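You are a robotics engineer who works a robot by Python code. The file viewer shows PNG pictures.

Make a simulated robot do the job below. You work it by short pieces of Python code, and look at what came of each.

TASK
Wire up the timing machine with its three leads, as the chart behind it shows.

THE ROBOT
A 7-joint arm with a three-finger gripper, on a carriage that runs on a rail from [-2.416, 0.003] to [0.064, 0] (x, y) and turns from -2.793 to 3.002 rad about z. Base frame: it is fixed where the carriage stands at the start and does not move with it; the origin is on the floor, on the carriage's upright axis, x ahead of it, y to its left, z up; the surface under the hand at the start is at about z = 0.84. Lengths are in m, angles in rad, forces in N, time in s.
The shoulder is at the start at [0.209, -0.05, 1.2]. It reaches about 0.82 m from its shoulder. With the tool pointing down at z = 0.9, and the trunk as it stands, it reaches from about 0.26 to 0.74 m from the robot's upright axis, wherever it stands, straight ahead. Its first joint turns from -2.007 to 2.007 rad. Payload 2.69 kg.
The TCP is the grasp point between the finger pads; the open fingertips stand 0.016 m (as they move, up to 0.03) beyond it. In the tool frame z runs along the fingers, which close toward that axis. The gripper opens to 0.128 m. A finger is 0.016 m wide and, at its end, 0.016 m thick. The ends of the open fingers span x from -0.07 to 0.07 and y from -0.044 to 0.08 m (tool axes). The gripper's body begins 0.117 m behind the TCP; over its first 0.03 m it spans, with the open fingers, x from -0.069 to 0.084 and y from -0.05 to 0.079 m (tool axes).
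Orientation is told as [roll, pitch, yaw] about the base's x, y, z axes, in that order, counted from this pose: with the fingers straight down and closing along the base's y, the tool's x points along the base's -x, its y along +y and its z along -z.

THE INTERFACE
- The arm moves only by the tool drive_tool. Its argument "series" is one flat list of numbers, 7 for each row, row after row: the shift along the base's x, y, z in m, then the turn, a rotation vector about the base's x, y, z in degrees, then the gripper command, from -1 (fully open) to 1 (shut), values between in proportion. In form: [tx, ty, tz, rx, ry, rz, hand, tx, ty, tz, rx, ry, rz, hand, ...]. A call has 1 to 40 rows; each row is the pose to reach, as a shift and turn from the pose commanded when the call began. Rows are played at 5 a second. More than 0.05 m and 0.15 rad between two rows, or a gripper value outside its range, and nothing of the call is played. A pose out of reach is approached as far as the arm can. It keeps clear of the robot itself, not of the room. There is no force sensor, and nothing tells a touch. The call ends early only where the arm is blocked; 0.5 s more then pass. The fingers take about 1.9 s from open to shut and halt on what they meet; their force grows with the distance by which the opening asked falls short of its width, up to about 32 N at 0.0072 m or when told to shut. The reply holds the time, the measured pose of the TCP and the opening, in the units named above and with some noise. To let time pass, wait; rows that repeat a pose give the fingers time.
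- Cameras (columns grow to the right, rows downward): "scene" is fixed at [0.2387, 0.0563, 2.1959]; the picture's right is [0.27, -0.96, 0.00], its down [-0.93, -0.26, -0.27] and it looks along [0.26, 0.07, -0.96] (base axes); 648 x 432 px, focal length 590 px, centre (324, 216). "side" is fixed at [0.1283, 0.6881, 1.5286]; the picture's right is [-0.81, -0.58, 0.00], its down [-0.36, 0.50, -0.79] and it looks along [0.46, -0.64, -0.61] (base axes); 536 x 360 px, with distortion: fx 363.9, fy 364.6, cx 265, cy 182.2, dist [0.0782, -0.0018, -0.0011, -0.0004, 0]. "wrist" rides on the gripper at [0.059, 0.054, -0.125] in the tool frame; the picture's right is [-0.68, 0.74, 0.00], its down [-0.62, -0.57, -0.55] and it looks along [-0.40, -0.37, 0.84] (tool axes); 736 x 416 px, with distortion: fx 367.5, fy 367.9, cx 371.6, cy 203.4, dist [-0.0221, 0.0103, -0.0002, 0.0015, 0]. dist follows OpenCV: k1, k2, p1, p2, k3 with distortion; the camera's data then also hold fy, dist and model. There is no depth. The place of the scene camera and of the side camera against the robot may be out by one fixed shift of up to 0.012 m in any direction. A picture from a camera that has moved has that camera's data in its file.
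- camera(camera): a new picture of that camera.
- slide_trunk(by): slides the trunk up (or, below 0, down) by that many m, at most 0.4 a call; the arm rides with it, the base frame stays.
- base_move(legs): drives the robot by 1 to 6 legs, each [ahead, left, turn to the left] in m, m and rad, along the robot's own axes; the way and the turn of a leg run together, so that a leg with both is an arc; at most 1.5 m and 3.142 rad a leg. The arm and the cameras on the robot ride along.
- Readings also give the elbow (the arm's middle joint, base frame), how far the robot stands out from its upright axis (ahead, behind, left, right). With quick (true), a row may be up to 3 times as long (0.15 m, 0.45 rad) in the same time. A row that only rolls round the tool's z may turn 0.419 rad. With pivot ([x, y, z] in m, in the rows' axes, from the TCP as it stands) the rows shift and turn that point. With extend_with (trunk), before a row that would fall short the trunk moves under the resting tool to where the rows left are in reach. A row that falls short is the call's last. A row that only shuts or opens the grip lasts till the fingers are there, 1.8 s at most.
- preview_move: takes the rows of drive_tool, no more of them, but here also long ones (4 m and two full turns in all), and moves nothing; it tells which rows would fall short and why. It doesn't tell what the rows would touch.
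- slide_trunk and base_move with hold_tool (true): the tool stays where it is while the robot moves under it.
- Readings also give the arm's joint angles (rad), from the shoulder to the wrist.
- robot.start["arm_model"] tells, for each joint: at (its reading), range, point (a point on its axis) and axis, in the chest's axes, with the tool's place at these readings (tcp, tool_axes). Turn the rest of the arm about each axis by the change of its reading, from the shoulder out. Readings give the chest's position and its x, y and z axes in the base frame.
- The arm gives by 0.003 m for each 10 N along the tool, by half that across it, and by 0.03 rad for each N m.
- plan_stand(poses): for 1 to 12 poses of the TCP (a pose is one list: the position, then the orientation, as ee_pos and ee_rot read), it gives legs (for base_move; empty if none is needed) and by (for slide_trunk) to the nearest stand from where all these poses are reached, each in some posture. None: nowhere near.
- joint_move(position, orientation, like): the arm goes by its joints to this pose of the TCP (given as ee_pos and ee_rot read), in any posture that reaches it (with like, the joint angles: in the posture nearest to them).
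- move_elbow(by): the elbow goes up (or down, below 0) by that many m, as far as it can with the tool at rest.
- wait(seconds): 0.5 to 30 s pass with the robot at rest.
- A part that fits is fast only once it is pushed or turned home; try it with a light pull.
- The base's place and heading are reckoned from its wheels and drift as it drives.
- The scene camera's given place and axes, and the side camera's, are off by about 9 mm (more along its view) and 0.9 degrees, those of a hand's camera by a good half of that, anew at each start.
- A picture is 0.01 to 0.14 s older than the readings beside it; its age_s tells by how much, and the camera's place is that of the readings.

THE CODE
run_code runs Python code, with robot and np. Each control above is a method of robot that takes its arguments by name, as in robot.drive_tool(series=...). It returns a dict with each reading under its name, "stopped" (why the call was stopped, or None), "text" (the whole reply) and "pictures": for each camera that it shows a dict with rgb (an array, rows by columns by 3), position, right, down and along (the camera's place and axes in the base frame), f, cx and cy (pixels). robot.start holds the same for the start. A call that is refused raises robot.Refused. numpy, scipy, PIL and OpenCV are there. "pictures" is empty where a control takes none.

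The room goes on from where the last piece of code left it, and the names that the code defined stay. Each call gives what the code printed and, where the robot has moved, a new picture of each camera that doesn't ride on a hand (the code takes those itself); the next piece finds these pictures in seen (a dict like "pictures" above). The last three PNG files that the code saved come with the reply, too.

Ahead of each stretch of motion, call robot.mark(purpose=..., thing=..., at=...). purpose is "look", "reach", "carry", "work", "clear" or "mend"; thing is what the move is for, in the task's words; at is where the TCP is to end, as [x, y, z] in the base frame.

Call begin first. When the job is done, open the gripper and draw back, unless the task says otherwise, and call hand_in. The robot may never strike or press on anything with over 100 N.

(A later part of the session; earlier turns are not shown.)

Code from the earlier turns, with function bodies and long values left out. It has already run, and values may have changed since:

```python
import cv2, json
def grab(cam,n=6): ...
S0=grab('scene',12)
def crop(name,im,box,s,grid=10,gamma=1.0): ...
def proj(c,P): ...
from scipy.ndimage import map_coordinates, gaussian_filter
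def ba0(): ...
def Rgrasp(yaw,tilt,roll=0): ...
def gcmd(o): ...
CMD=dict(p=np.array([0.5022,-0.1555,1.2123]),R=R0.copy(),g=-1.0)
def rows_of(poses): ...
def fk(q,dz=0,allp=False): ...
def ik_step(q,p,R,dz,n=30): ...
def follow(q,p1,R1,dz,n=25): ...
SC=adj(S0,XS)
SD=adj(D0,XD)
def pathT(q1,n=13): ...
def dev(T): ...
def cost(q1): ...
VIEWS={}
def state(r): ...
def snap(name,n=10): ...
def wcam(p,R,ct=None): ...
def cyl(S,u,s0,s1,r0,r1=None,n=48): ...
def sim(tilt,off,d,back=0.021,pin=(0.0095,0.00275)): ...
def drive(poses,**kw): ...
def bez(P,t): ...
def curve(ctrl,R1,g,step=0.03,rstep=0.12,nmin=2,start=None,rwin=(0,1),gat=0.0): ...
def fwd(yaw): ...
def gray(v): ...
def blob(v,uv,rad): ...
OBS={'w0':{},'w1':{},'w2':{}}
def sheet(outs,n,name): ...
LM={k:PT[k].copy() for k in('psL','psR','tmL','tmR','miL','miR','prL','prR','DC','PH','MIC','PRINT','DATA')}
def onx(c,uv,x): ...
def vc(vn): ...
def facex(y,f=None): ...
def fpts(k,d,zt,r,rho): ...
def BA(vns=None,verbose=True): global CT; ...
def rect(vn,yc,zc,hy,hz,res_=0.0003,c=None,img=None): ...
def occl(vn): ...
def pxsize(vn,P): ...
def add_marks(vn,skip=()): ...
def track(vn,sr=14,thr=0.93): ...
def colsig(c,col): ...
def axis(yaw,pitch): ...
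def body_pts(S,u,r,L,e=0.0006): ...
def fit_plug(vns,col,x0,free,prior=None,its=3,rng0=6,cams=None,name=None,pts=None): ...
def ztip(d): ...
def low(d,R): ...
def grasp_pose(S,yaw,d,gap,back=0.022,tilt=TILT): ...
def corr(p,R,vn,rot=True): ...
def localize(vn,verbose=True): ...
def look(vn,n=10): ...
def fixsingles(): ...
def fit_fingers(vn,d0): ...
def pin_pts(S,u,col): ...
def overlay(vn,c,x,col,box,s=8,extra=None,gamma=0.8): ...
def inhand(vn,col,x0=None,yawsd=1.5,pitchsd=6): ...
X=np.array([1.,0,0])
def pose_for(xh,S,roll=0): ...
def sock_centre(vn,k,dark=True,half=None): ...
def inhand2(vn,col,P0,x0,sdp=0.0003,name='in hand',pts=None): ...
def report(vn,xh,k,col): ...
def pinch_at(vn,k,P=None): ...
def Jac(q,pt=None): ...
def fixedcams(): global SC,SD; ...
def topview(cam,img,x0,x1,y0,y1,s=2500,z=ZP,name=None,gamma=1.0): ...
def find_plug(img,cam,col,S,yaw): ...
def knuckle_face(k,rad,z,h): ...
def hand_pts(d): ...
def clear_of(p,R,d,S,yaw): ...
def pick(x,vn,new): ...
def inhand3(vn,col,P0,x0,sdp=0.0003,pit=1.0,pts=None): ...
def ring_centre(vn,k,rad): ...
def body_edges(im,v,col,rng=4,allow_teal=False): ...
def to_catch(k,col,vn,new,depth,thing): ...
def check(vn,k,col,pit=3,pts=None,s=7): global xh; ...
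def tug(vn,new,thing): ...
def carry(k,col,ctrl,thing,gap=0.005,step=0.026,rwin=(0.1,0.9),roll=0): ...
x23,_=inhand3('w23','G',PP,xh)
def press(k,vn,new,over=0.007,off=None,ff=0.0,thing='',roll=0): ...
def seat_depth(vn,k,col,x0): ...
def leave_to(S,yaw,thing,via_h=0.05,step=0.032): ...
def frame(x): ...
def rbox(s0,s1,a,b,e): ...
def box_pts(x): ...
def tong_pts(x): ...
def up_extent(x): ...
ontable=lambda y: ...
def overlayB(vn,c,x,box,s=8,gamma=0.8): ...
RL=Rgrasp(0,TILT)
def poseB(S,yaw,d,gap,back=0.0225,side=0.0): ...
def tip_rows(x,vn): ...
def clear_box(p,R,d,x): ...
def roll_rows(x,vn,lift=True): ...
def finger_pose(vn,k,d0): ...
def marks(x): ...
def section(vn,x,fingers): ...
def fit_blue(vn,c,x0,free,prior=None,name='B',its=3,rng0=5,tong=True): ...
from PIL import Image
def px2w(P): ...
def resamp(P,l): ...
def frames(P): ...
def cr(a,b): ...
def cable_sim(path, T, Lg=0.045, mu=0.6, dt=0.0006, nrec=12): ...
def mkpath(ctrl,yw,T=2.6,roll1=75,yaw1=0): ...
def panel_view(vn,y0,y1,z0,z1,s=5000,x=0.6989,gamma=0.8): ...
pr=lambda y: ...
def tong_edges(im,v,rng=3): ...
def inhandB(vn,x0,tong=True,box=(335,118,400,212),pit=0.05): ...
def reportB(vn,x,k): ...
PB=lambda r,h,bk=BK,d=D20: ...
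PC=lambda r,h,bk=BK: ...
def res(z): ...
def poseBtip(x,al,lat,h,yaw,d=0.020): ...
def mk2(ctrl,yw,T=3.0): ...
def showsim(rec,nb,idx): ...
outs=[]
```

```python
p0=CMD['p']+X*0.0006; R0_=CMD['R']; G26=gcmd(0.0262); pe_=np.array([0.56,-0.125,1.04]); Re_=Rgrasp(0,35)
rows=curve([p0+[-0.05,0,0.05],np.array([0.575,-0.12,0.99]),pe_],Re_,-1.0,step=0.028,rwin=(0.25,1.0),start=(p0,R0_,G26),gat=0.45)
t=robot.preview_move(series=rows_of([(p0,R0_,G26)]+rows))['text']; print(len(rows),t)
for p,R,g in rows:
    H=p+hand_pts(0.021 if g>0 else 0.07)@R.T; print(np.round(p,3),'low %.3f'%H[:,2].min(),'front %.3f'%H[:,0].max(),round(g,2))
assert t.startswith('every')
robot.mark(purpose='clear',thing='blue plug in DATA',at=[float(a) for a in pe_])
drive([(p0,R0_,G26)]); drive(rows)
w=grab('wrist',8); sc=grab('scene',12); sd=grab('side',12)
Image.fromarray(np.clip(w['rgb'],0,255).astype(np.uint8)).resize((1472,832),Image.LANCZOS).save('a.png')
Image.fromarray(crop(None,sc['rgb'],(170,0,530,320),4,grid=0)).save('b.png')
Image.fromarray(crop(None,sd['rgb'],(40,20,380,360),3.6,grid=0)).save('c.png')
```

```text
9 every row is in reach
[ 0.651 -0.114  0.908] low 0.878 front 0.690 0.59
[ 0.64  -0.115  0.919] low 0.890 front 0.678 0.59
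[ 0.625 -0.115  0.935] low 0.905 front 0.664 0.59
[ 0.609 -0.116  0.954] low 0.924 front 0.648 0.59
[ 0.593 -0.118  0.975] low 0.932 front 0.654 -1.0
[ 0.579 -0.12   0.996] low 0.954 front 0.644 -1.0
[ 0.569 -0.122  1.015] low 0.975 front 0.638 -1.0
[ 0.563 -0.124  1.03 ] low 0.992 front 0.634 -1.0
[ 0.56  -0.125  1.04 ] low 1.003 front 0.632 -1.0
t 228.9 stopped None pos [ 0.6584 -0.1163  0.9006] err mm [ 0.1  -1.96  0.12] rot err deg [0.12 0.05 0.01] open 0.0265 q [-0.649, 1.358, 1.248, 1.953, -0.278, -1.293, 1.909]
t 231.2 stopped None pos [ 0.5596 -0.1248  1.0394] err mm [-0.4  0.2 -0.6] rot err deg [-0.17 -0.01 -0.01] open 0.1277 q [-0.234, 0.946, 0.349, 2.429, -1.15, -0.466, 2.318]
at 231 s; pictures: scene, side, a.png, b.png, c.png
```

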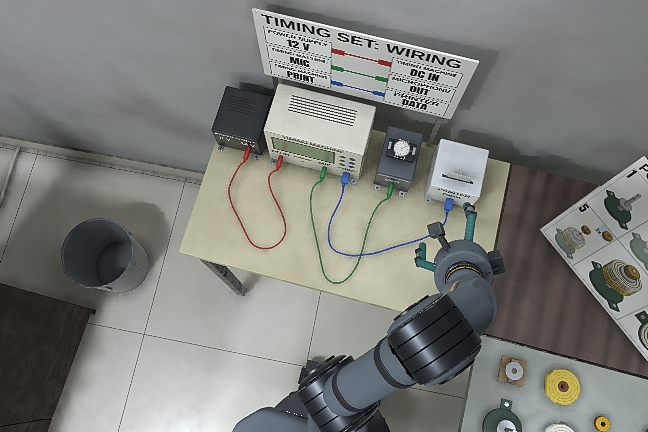

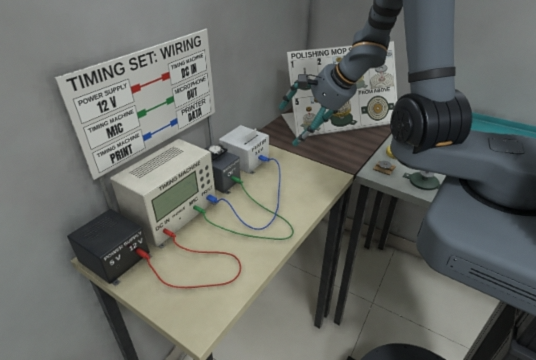

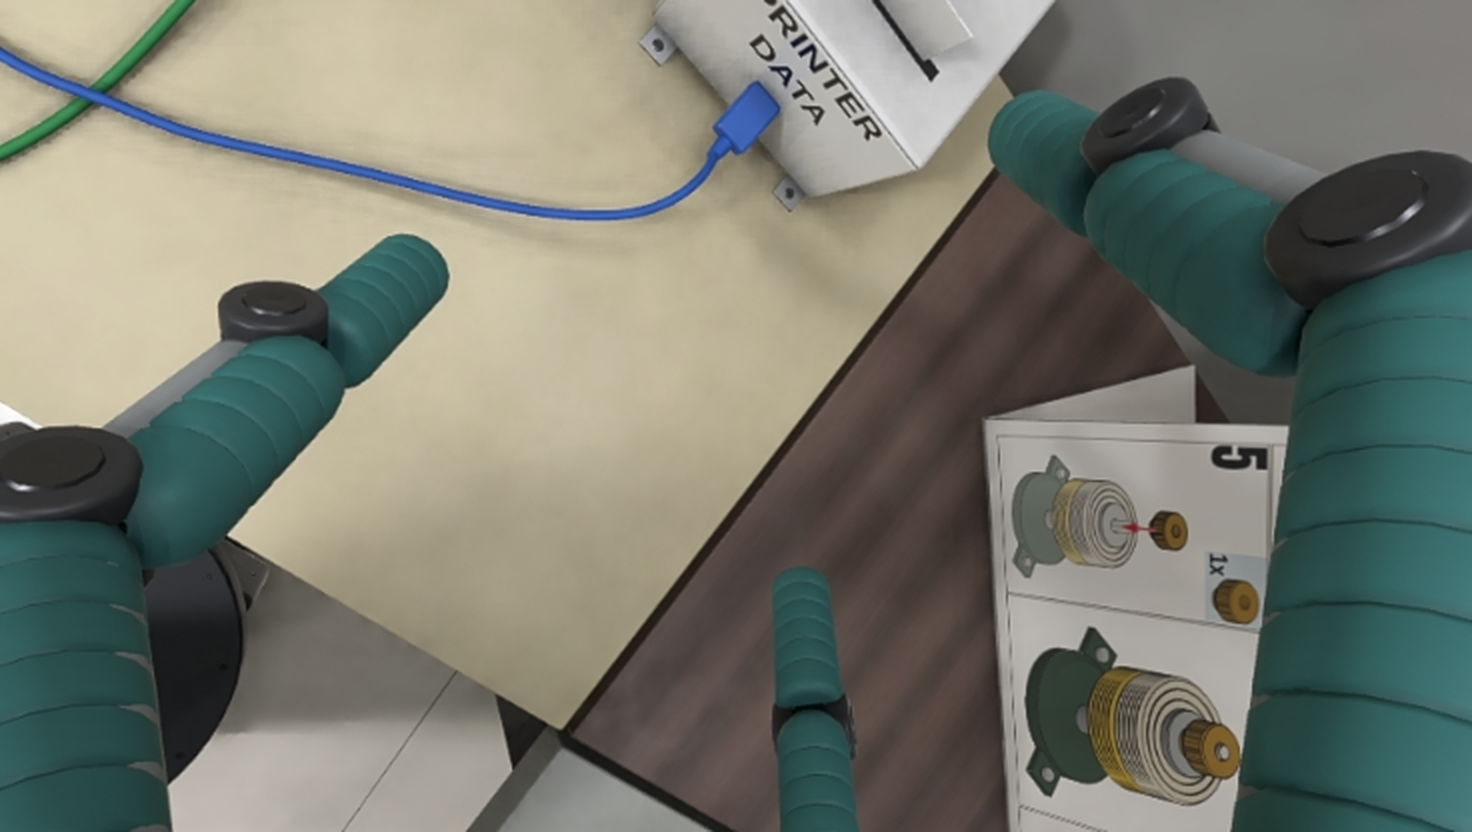

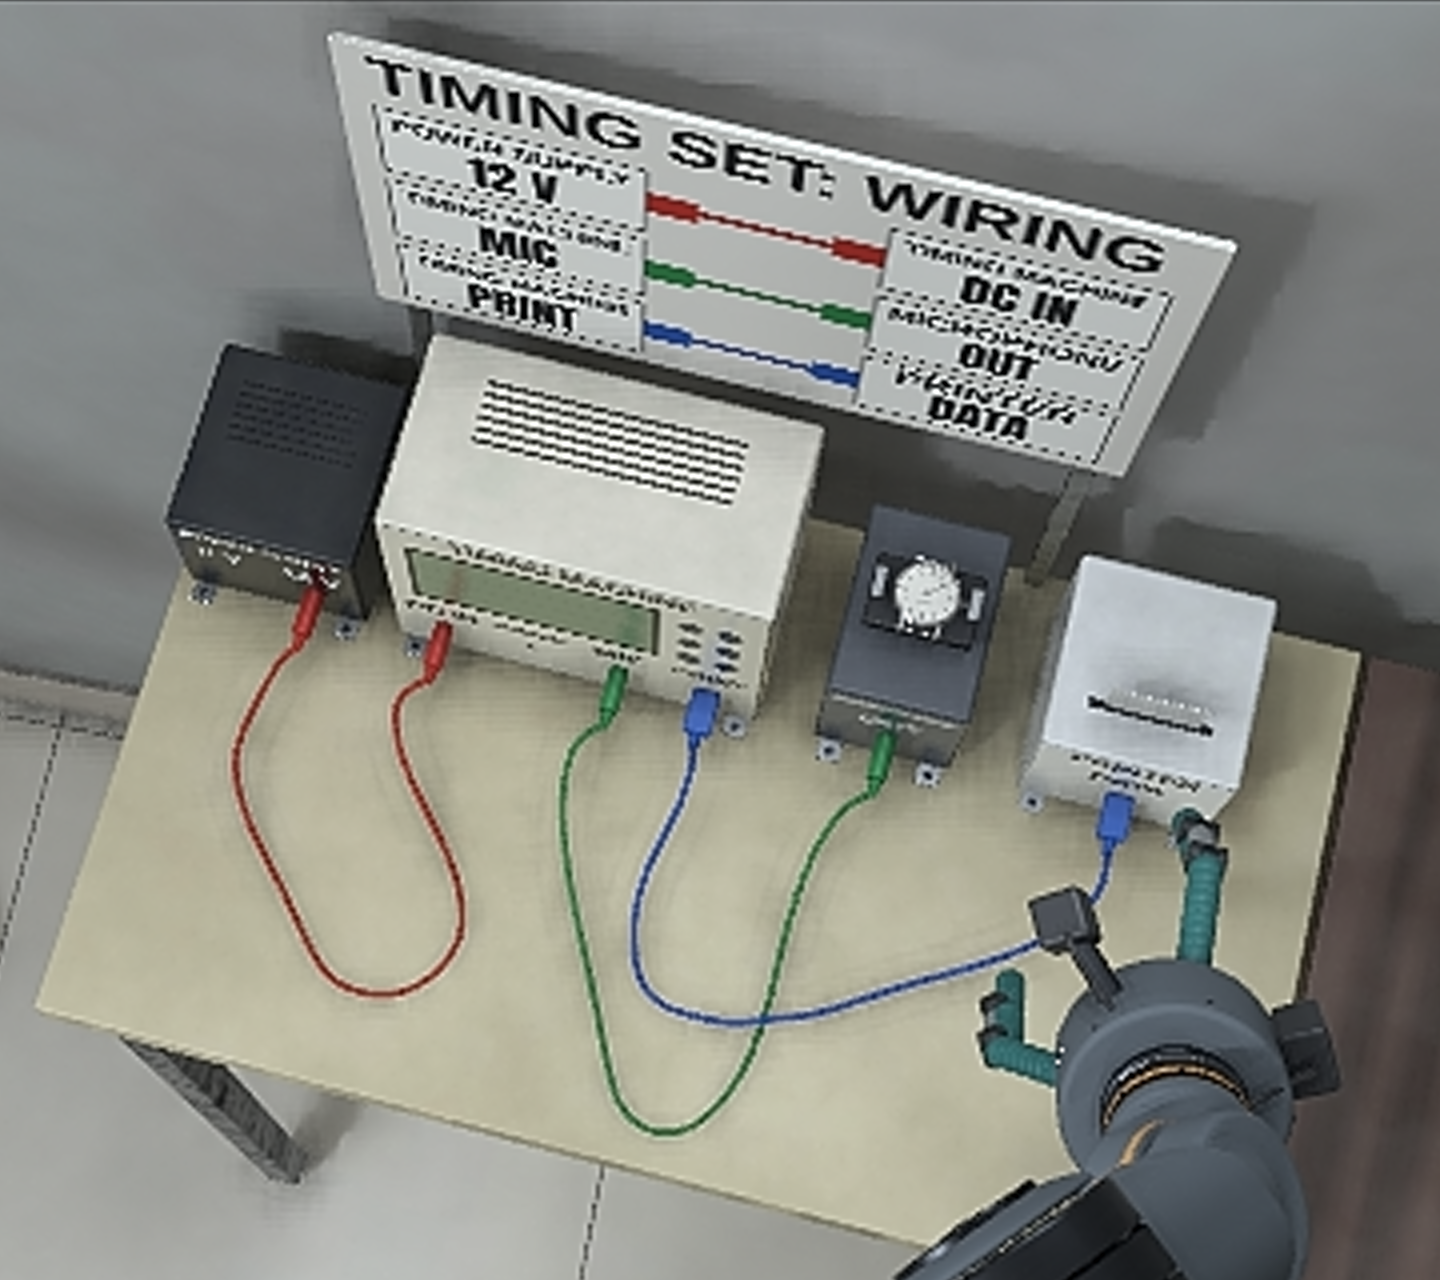

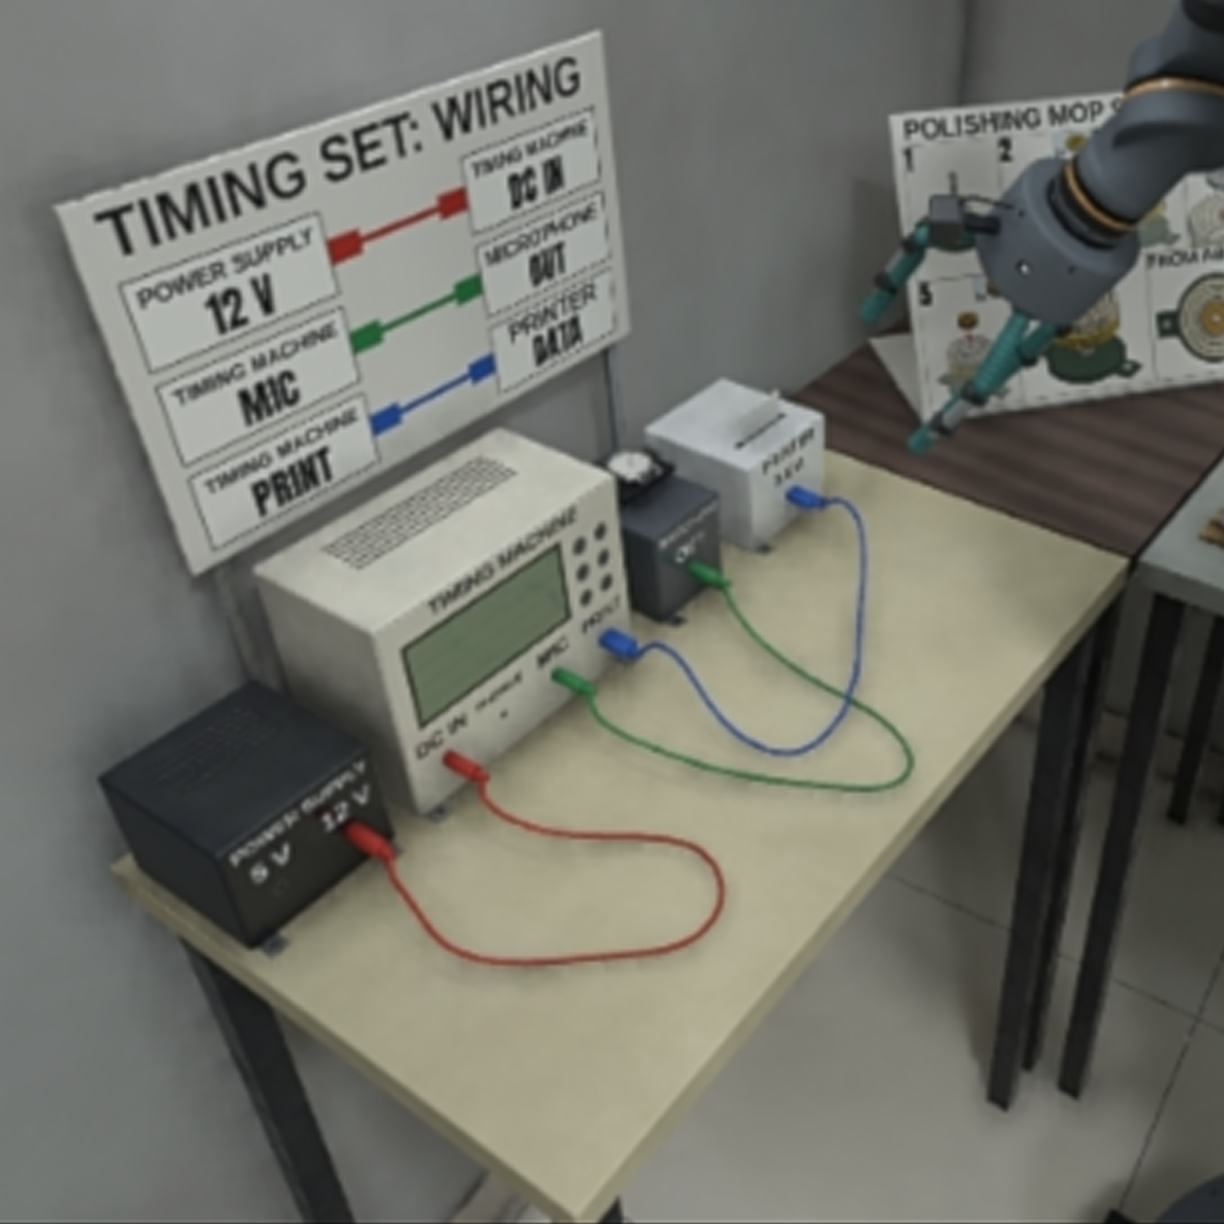

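```python
look('w61',16)
x0=np.array([*LM['DATA'],0,0,0.0084,0.028,0.0042,np.pi])
x,e,t=fit_blue('w61',vc('w61'),x0,[0,1,3],tong=False,rng0=3); print('DATA shoulder-panel %.2f'%((x[0]-LM['DATA'][0])*1e3))
sc=grab('scene',24); sd=grab('side',24)
def along(img,cam,k,col):
    sig=np.clip(colsig(img,col),0,None); xs_=np.arange(0.655,0.712,0.0001); prof=0
    for dy in(-0.0065,-0.006,0.006,0.0065) if col=='B' else (-0.002,0,0.002):
        q=proj(cam,np.stack([xs_,np.full(len(xs_),LM[k][1]+dy),np.full(len(xs_),0.879)],1)); prof=prof+map_coordinates(sig,[q[:,1],q[:,0]],order=1)
    h=0.5*np.median(prof[(xs_>0.678)&(xs_<0.692)]); return (xs_[np.nonzero(prof>h)[0].max()]-LM[k][0])*1e3
for k,col in(('V12','R'),('DC','R'),('MIC','G'),('OUT','G'),('PRINT','B'),('DATA','B')): print(k,'front end past panel, scene camera: %.1f mm'%along(sc['rgb'],SC,k,col))
outs=[]
for k in('V12','DC','MIC','PRINT','OUT','DATA'):
    q=proj(SD,LM[k][None]-X*0.012)[0].astype(int); outs.append(crop(None,sd['rgb'],(q[0]-15,q[1]-15,q[0]+15,q[1]+15),10,grid=0,gamma=0.8))
for k in('V12','DC','MIC','PRINT','OUT','DATA'):
    q=proj(SC,LM[k][None]-X*0.012)[0].astype(int); outs.append(crop(None,sc['rgb'],(q[0]-15,q[1]-15,q[0]+15,q[1]+15),10,grid=0,gamma=0.8))
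sheet(outs,6,'a.png')
a=np.asarray(S0['rgb'],float); b=np.asarray(sc['rgb'],float); b=b*np.median(a/(b+1)); Image.fromarray(np.clip(np.hstack([a,b,np.abs(a-b)*3]),0,255).astype(np.uint8)).save('b.png')
```

```text
w61 20 marks rms 0.07 pe [ 0.5603 -0.124   1.0399] pe-cmd [ 0.32  0.99 -0.12] [-0.17  0.04 -0.01] sd [0.33 0.25 0.4 ]
B S [ 0.6993 -0.1156  0.8758] yaw -0.6 pitch 0.0 roll 180.0 rms 0.17 90 0 sd [0.1 0.1 7.2]
DATA shoulder-panel 0.23
V12 front end past panel, scene camera: 11.1 mm
DC front end past panel, scene camera: 0.2 mm
MIC front end past panel, scene camera: 12.9 mm
OUT front end past panel, scene camera: 2.0 mm
PRINT front end past panel, scene camera: -0.2 mm
DATA front end past panel, scene camera: -0.3 mm
at 231 s; pictures: a.png, b.png
```

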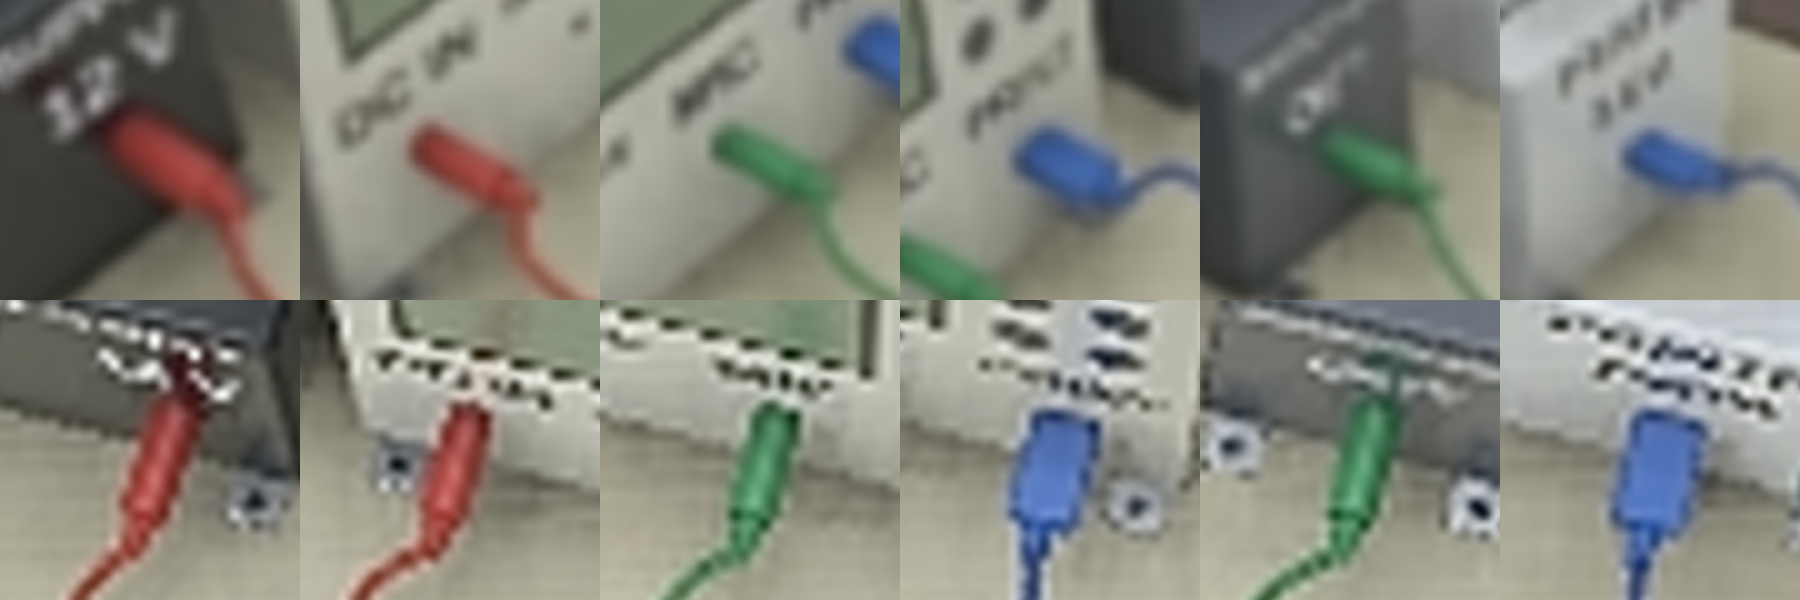

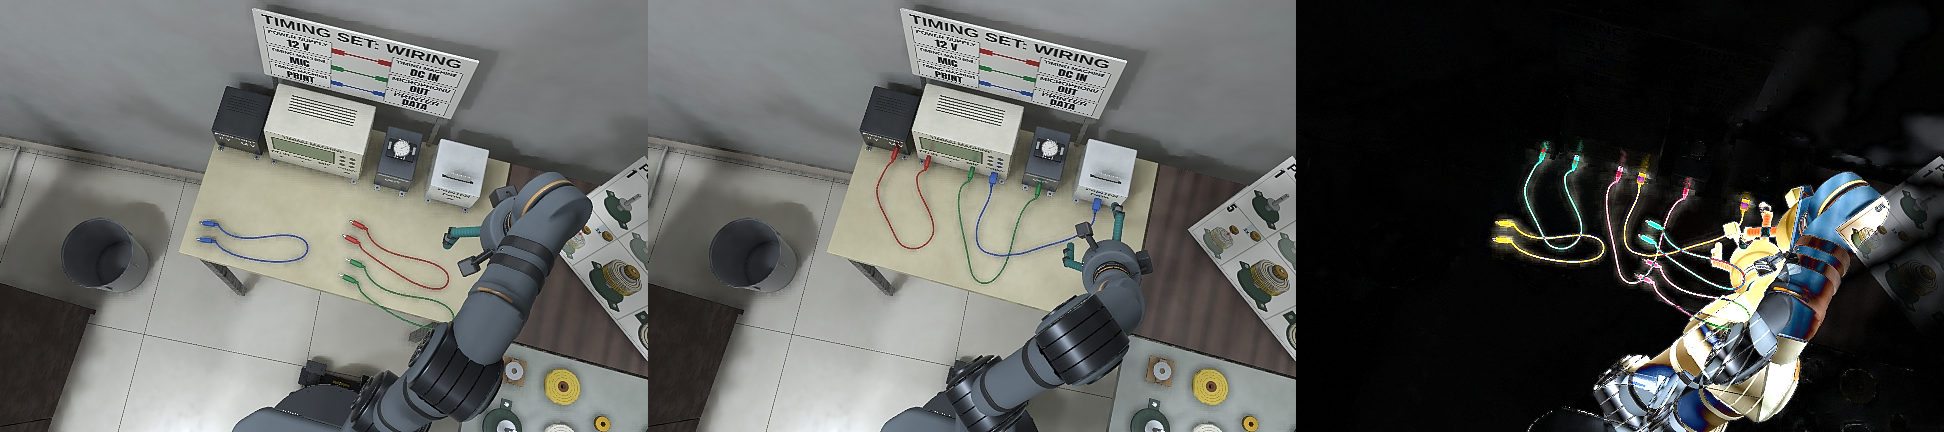

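Request:
hand_in()

```text
Handed in.
```

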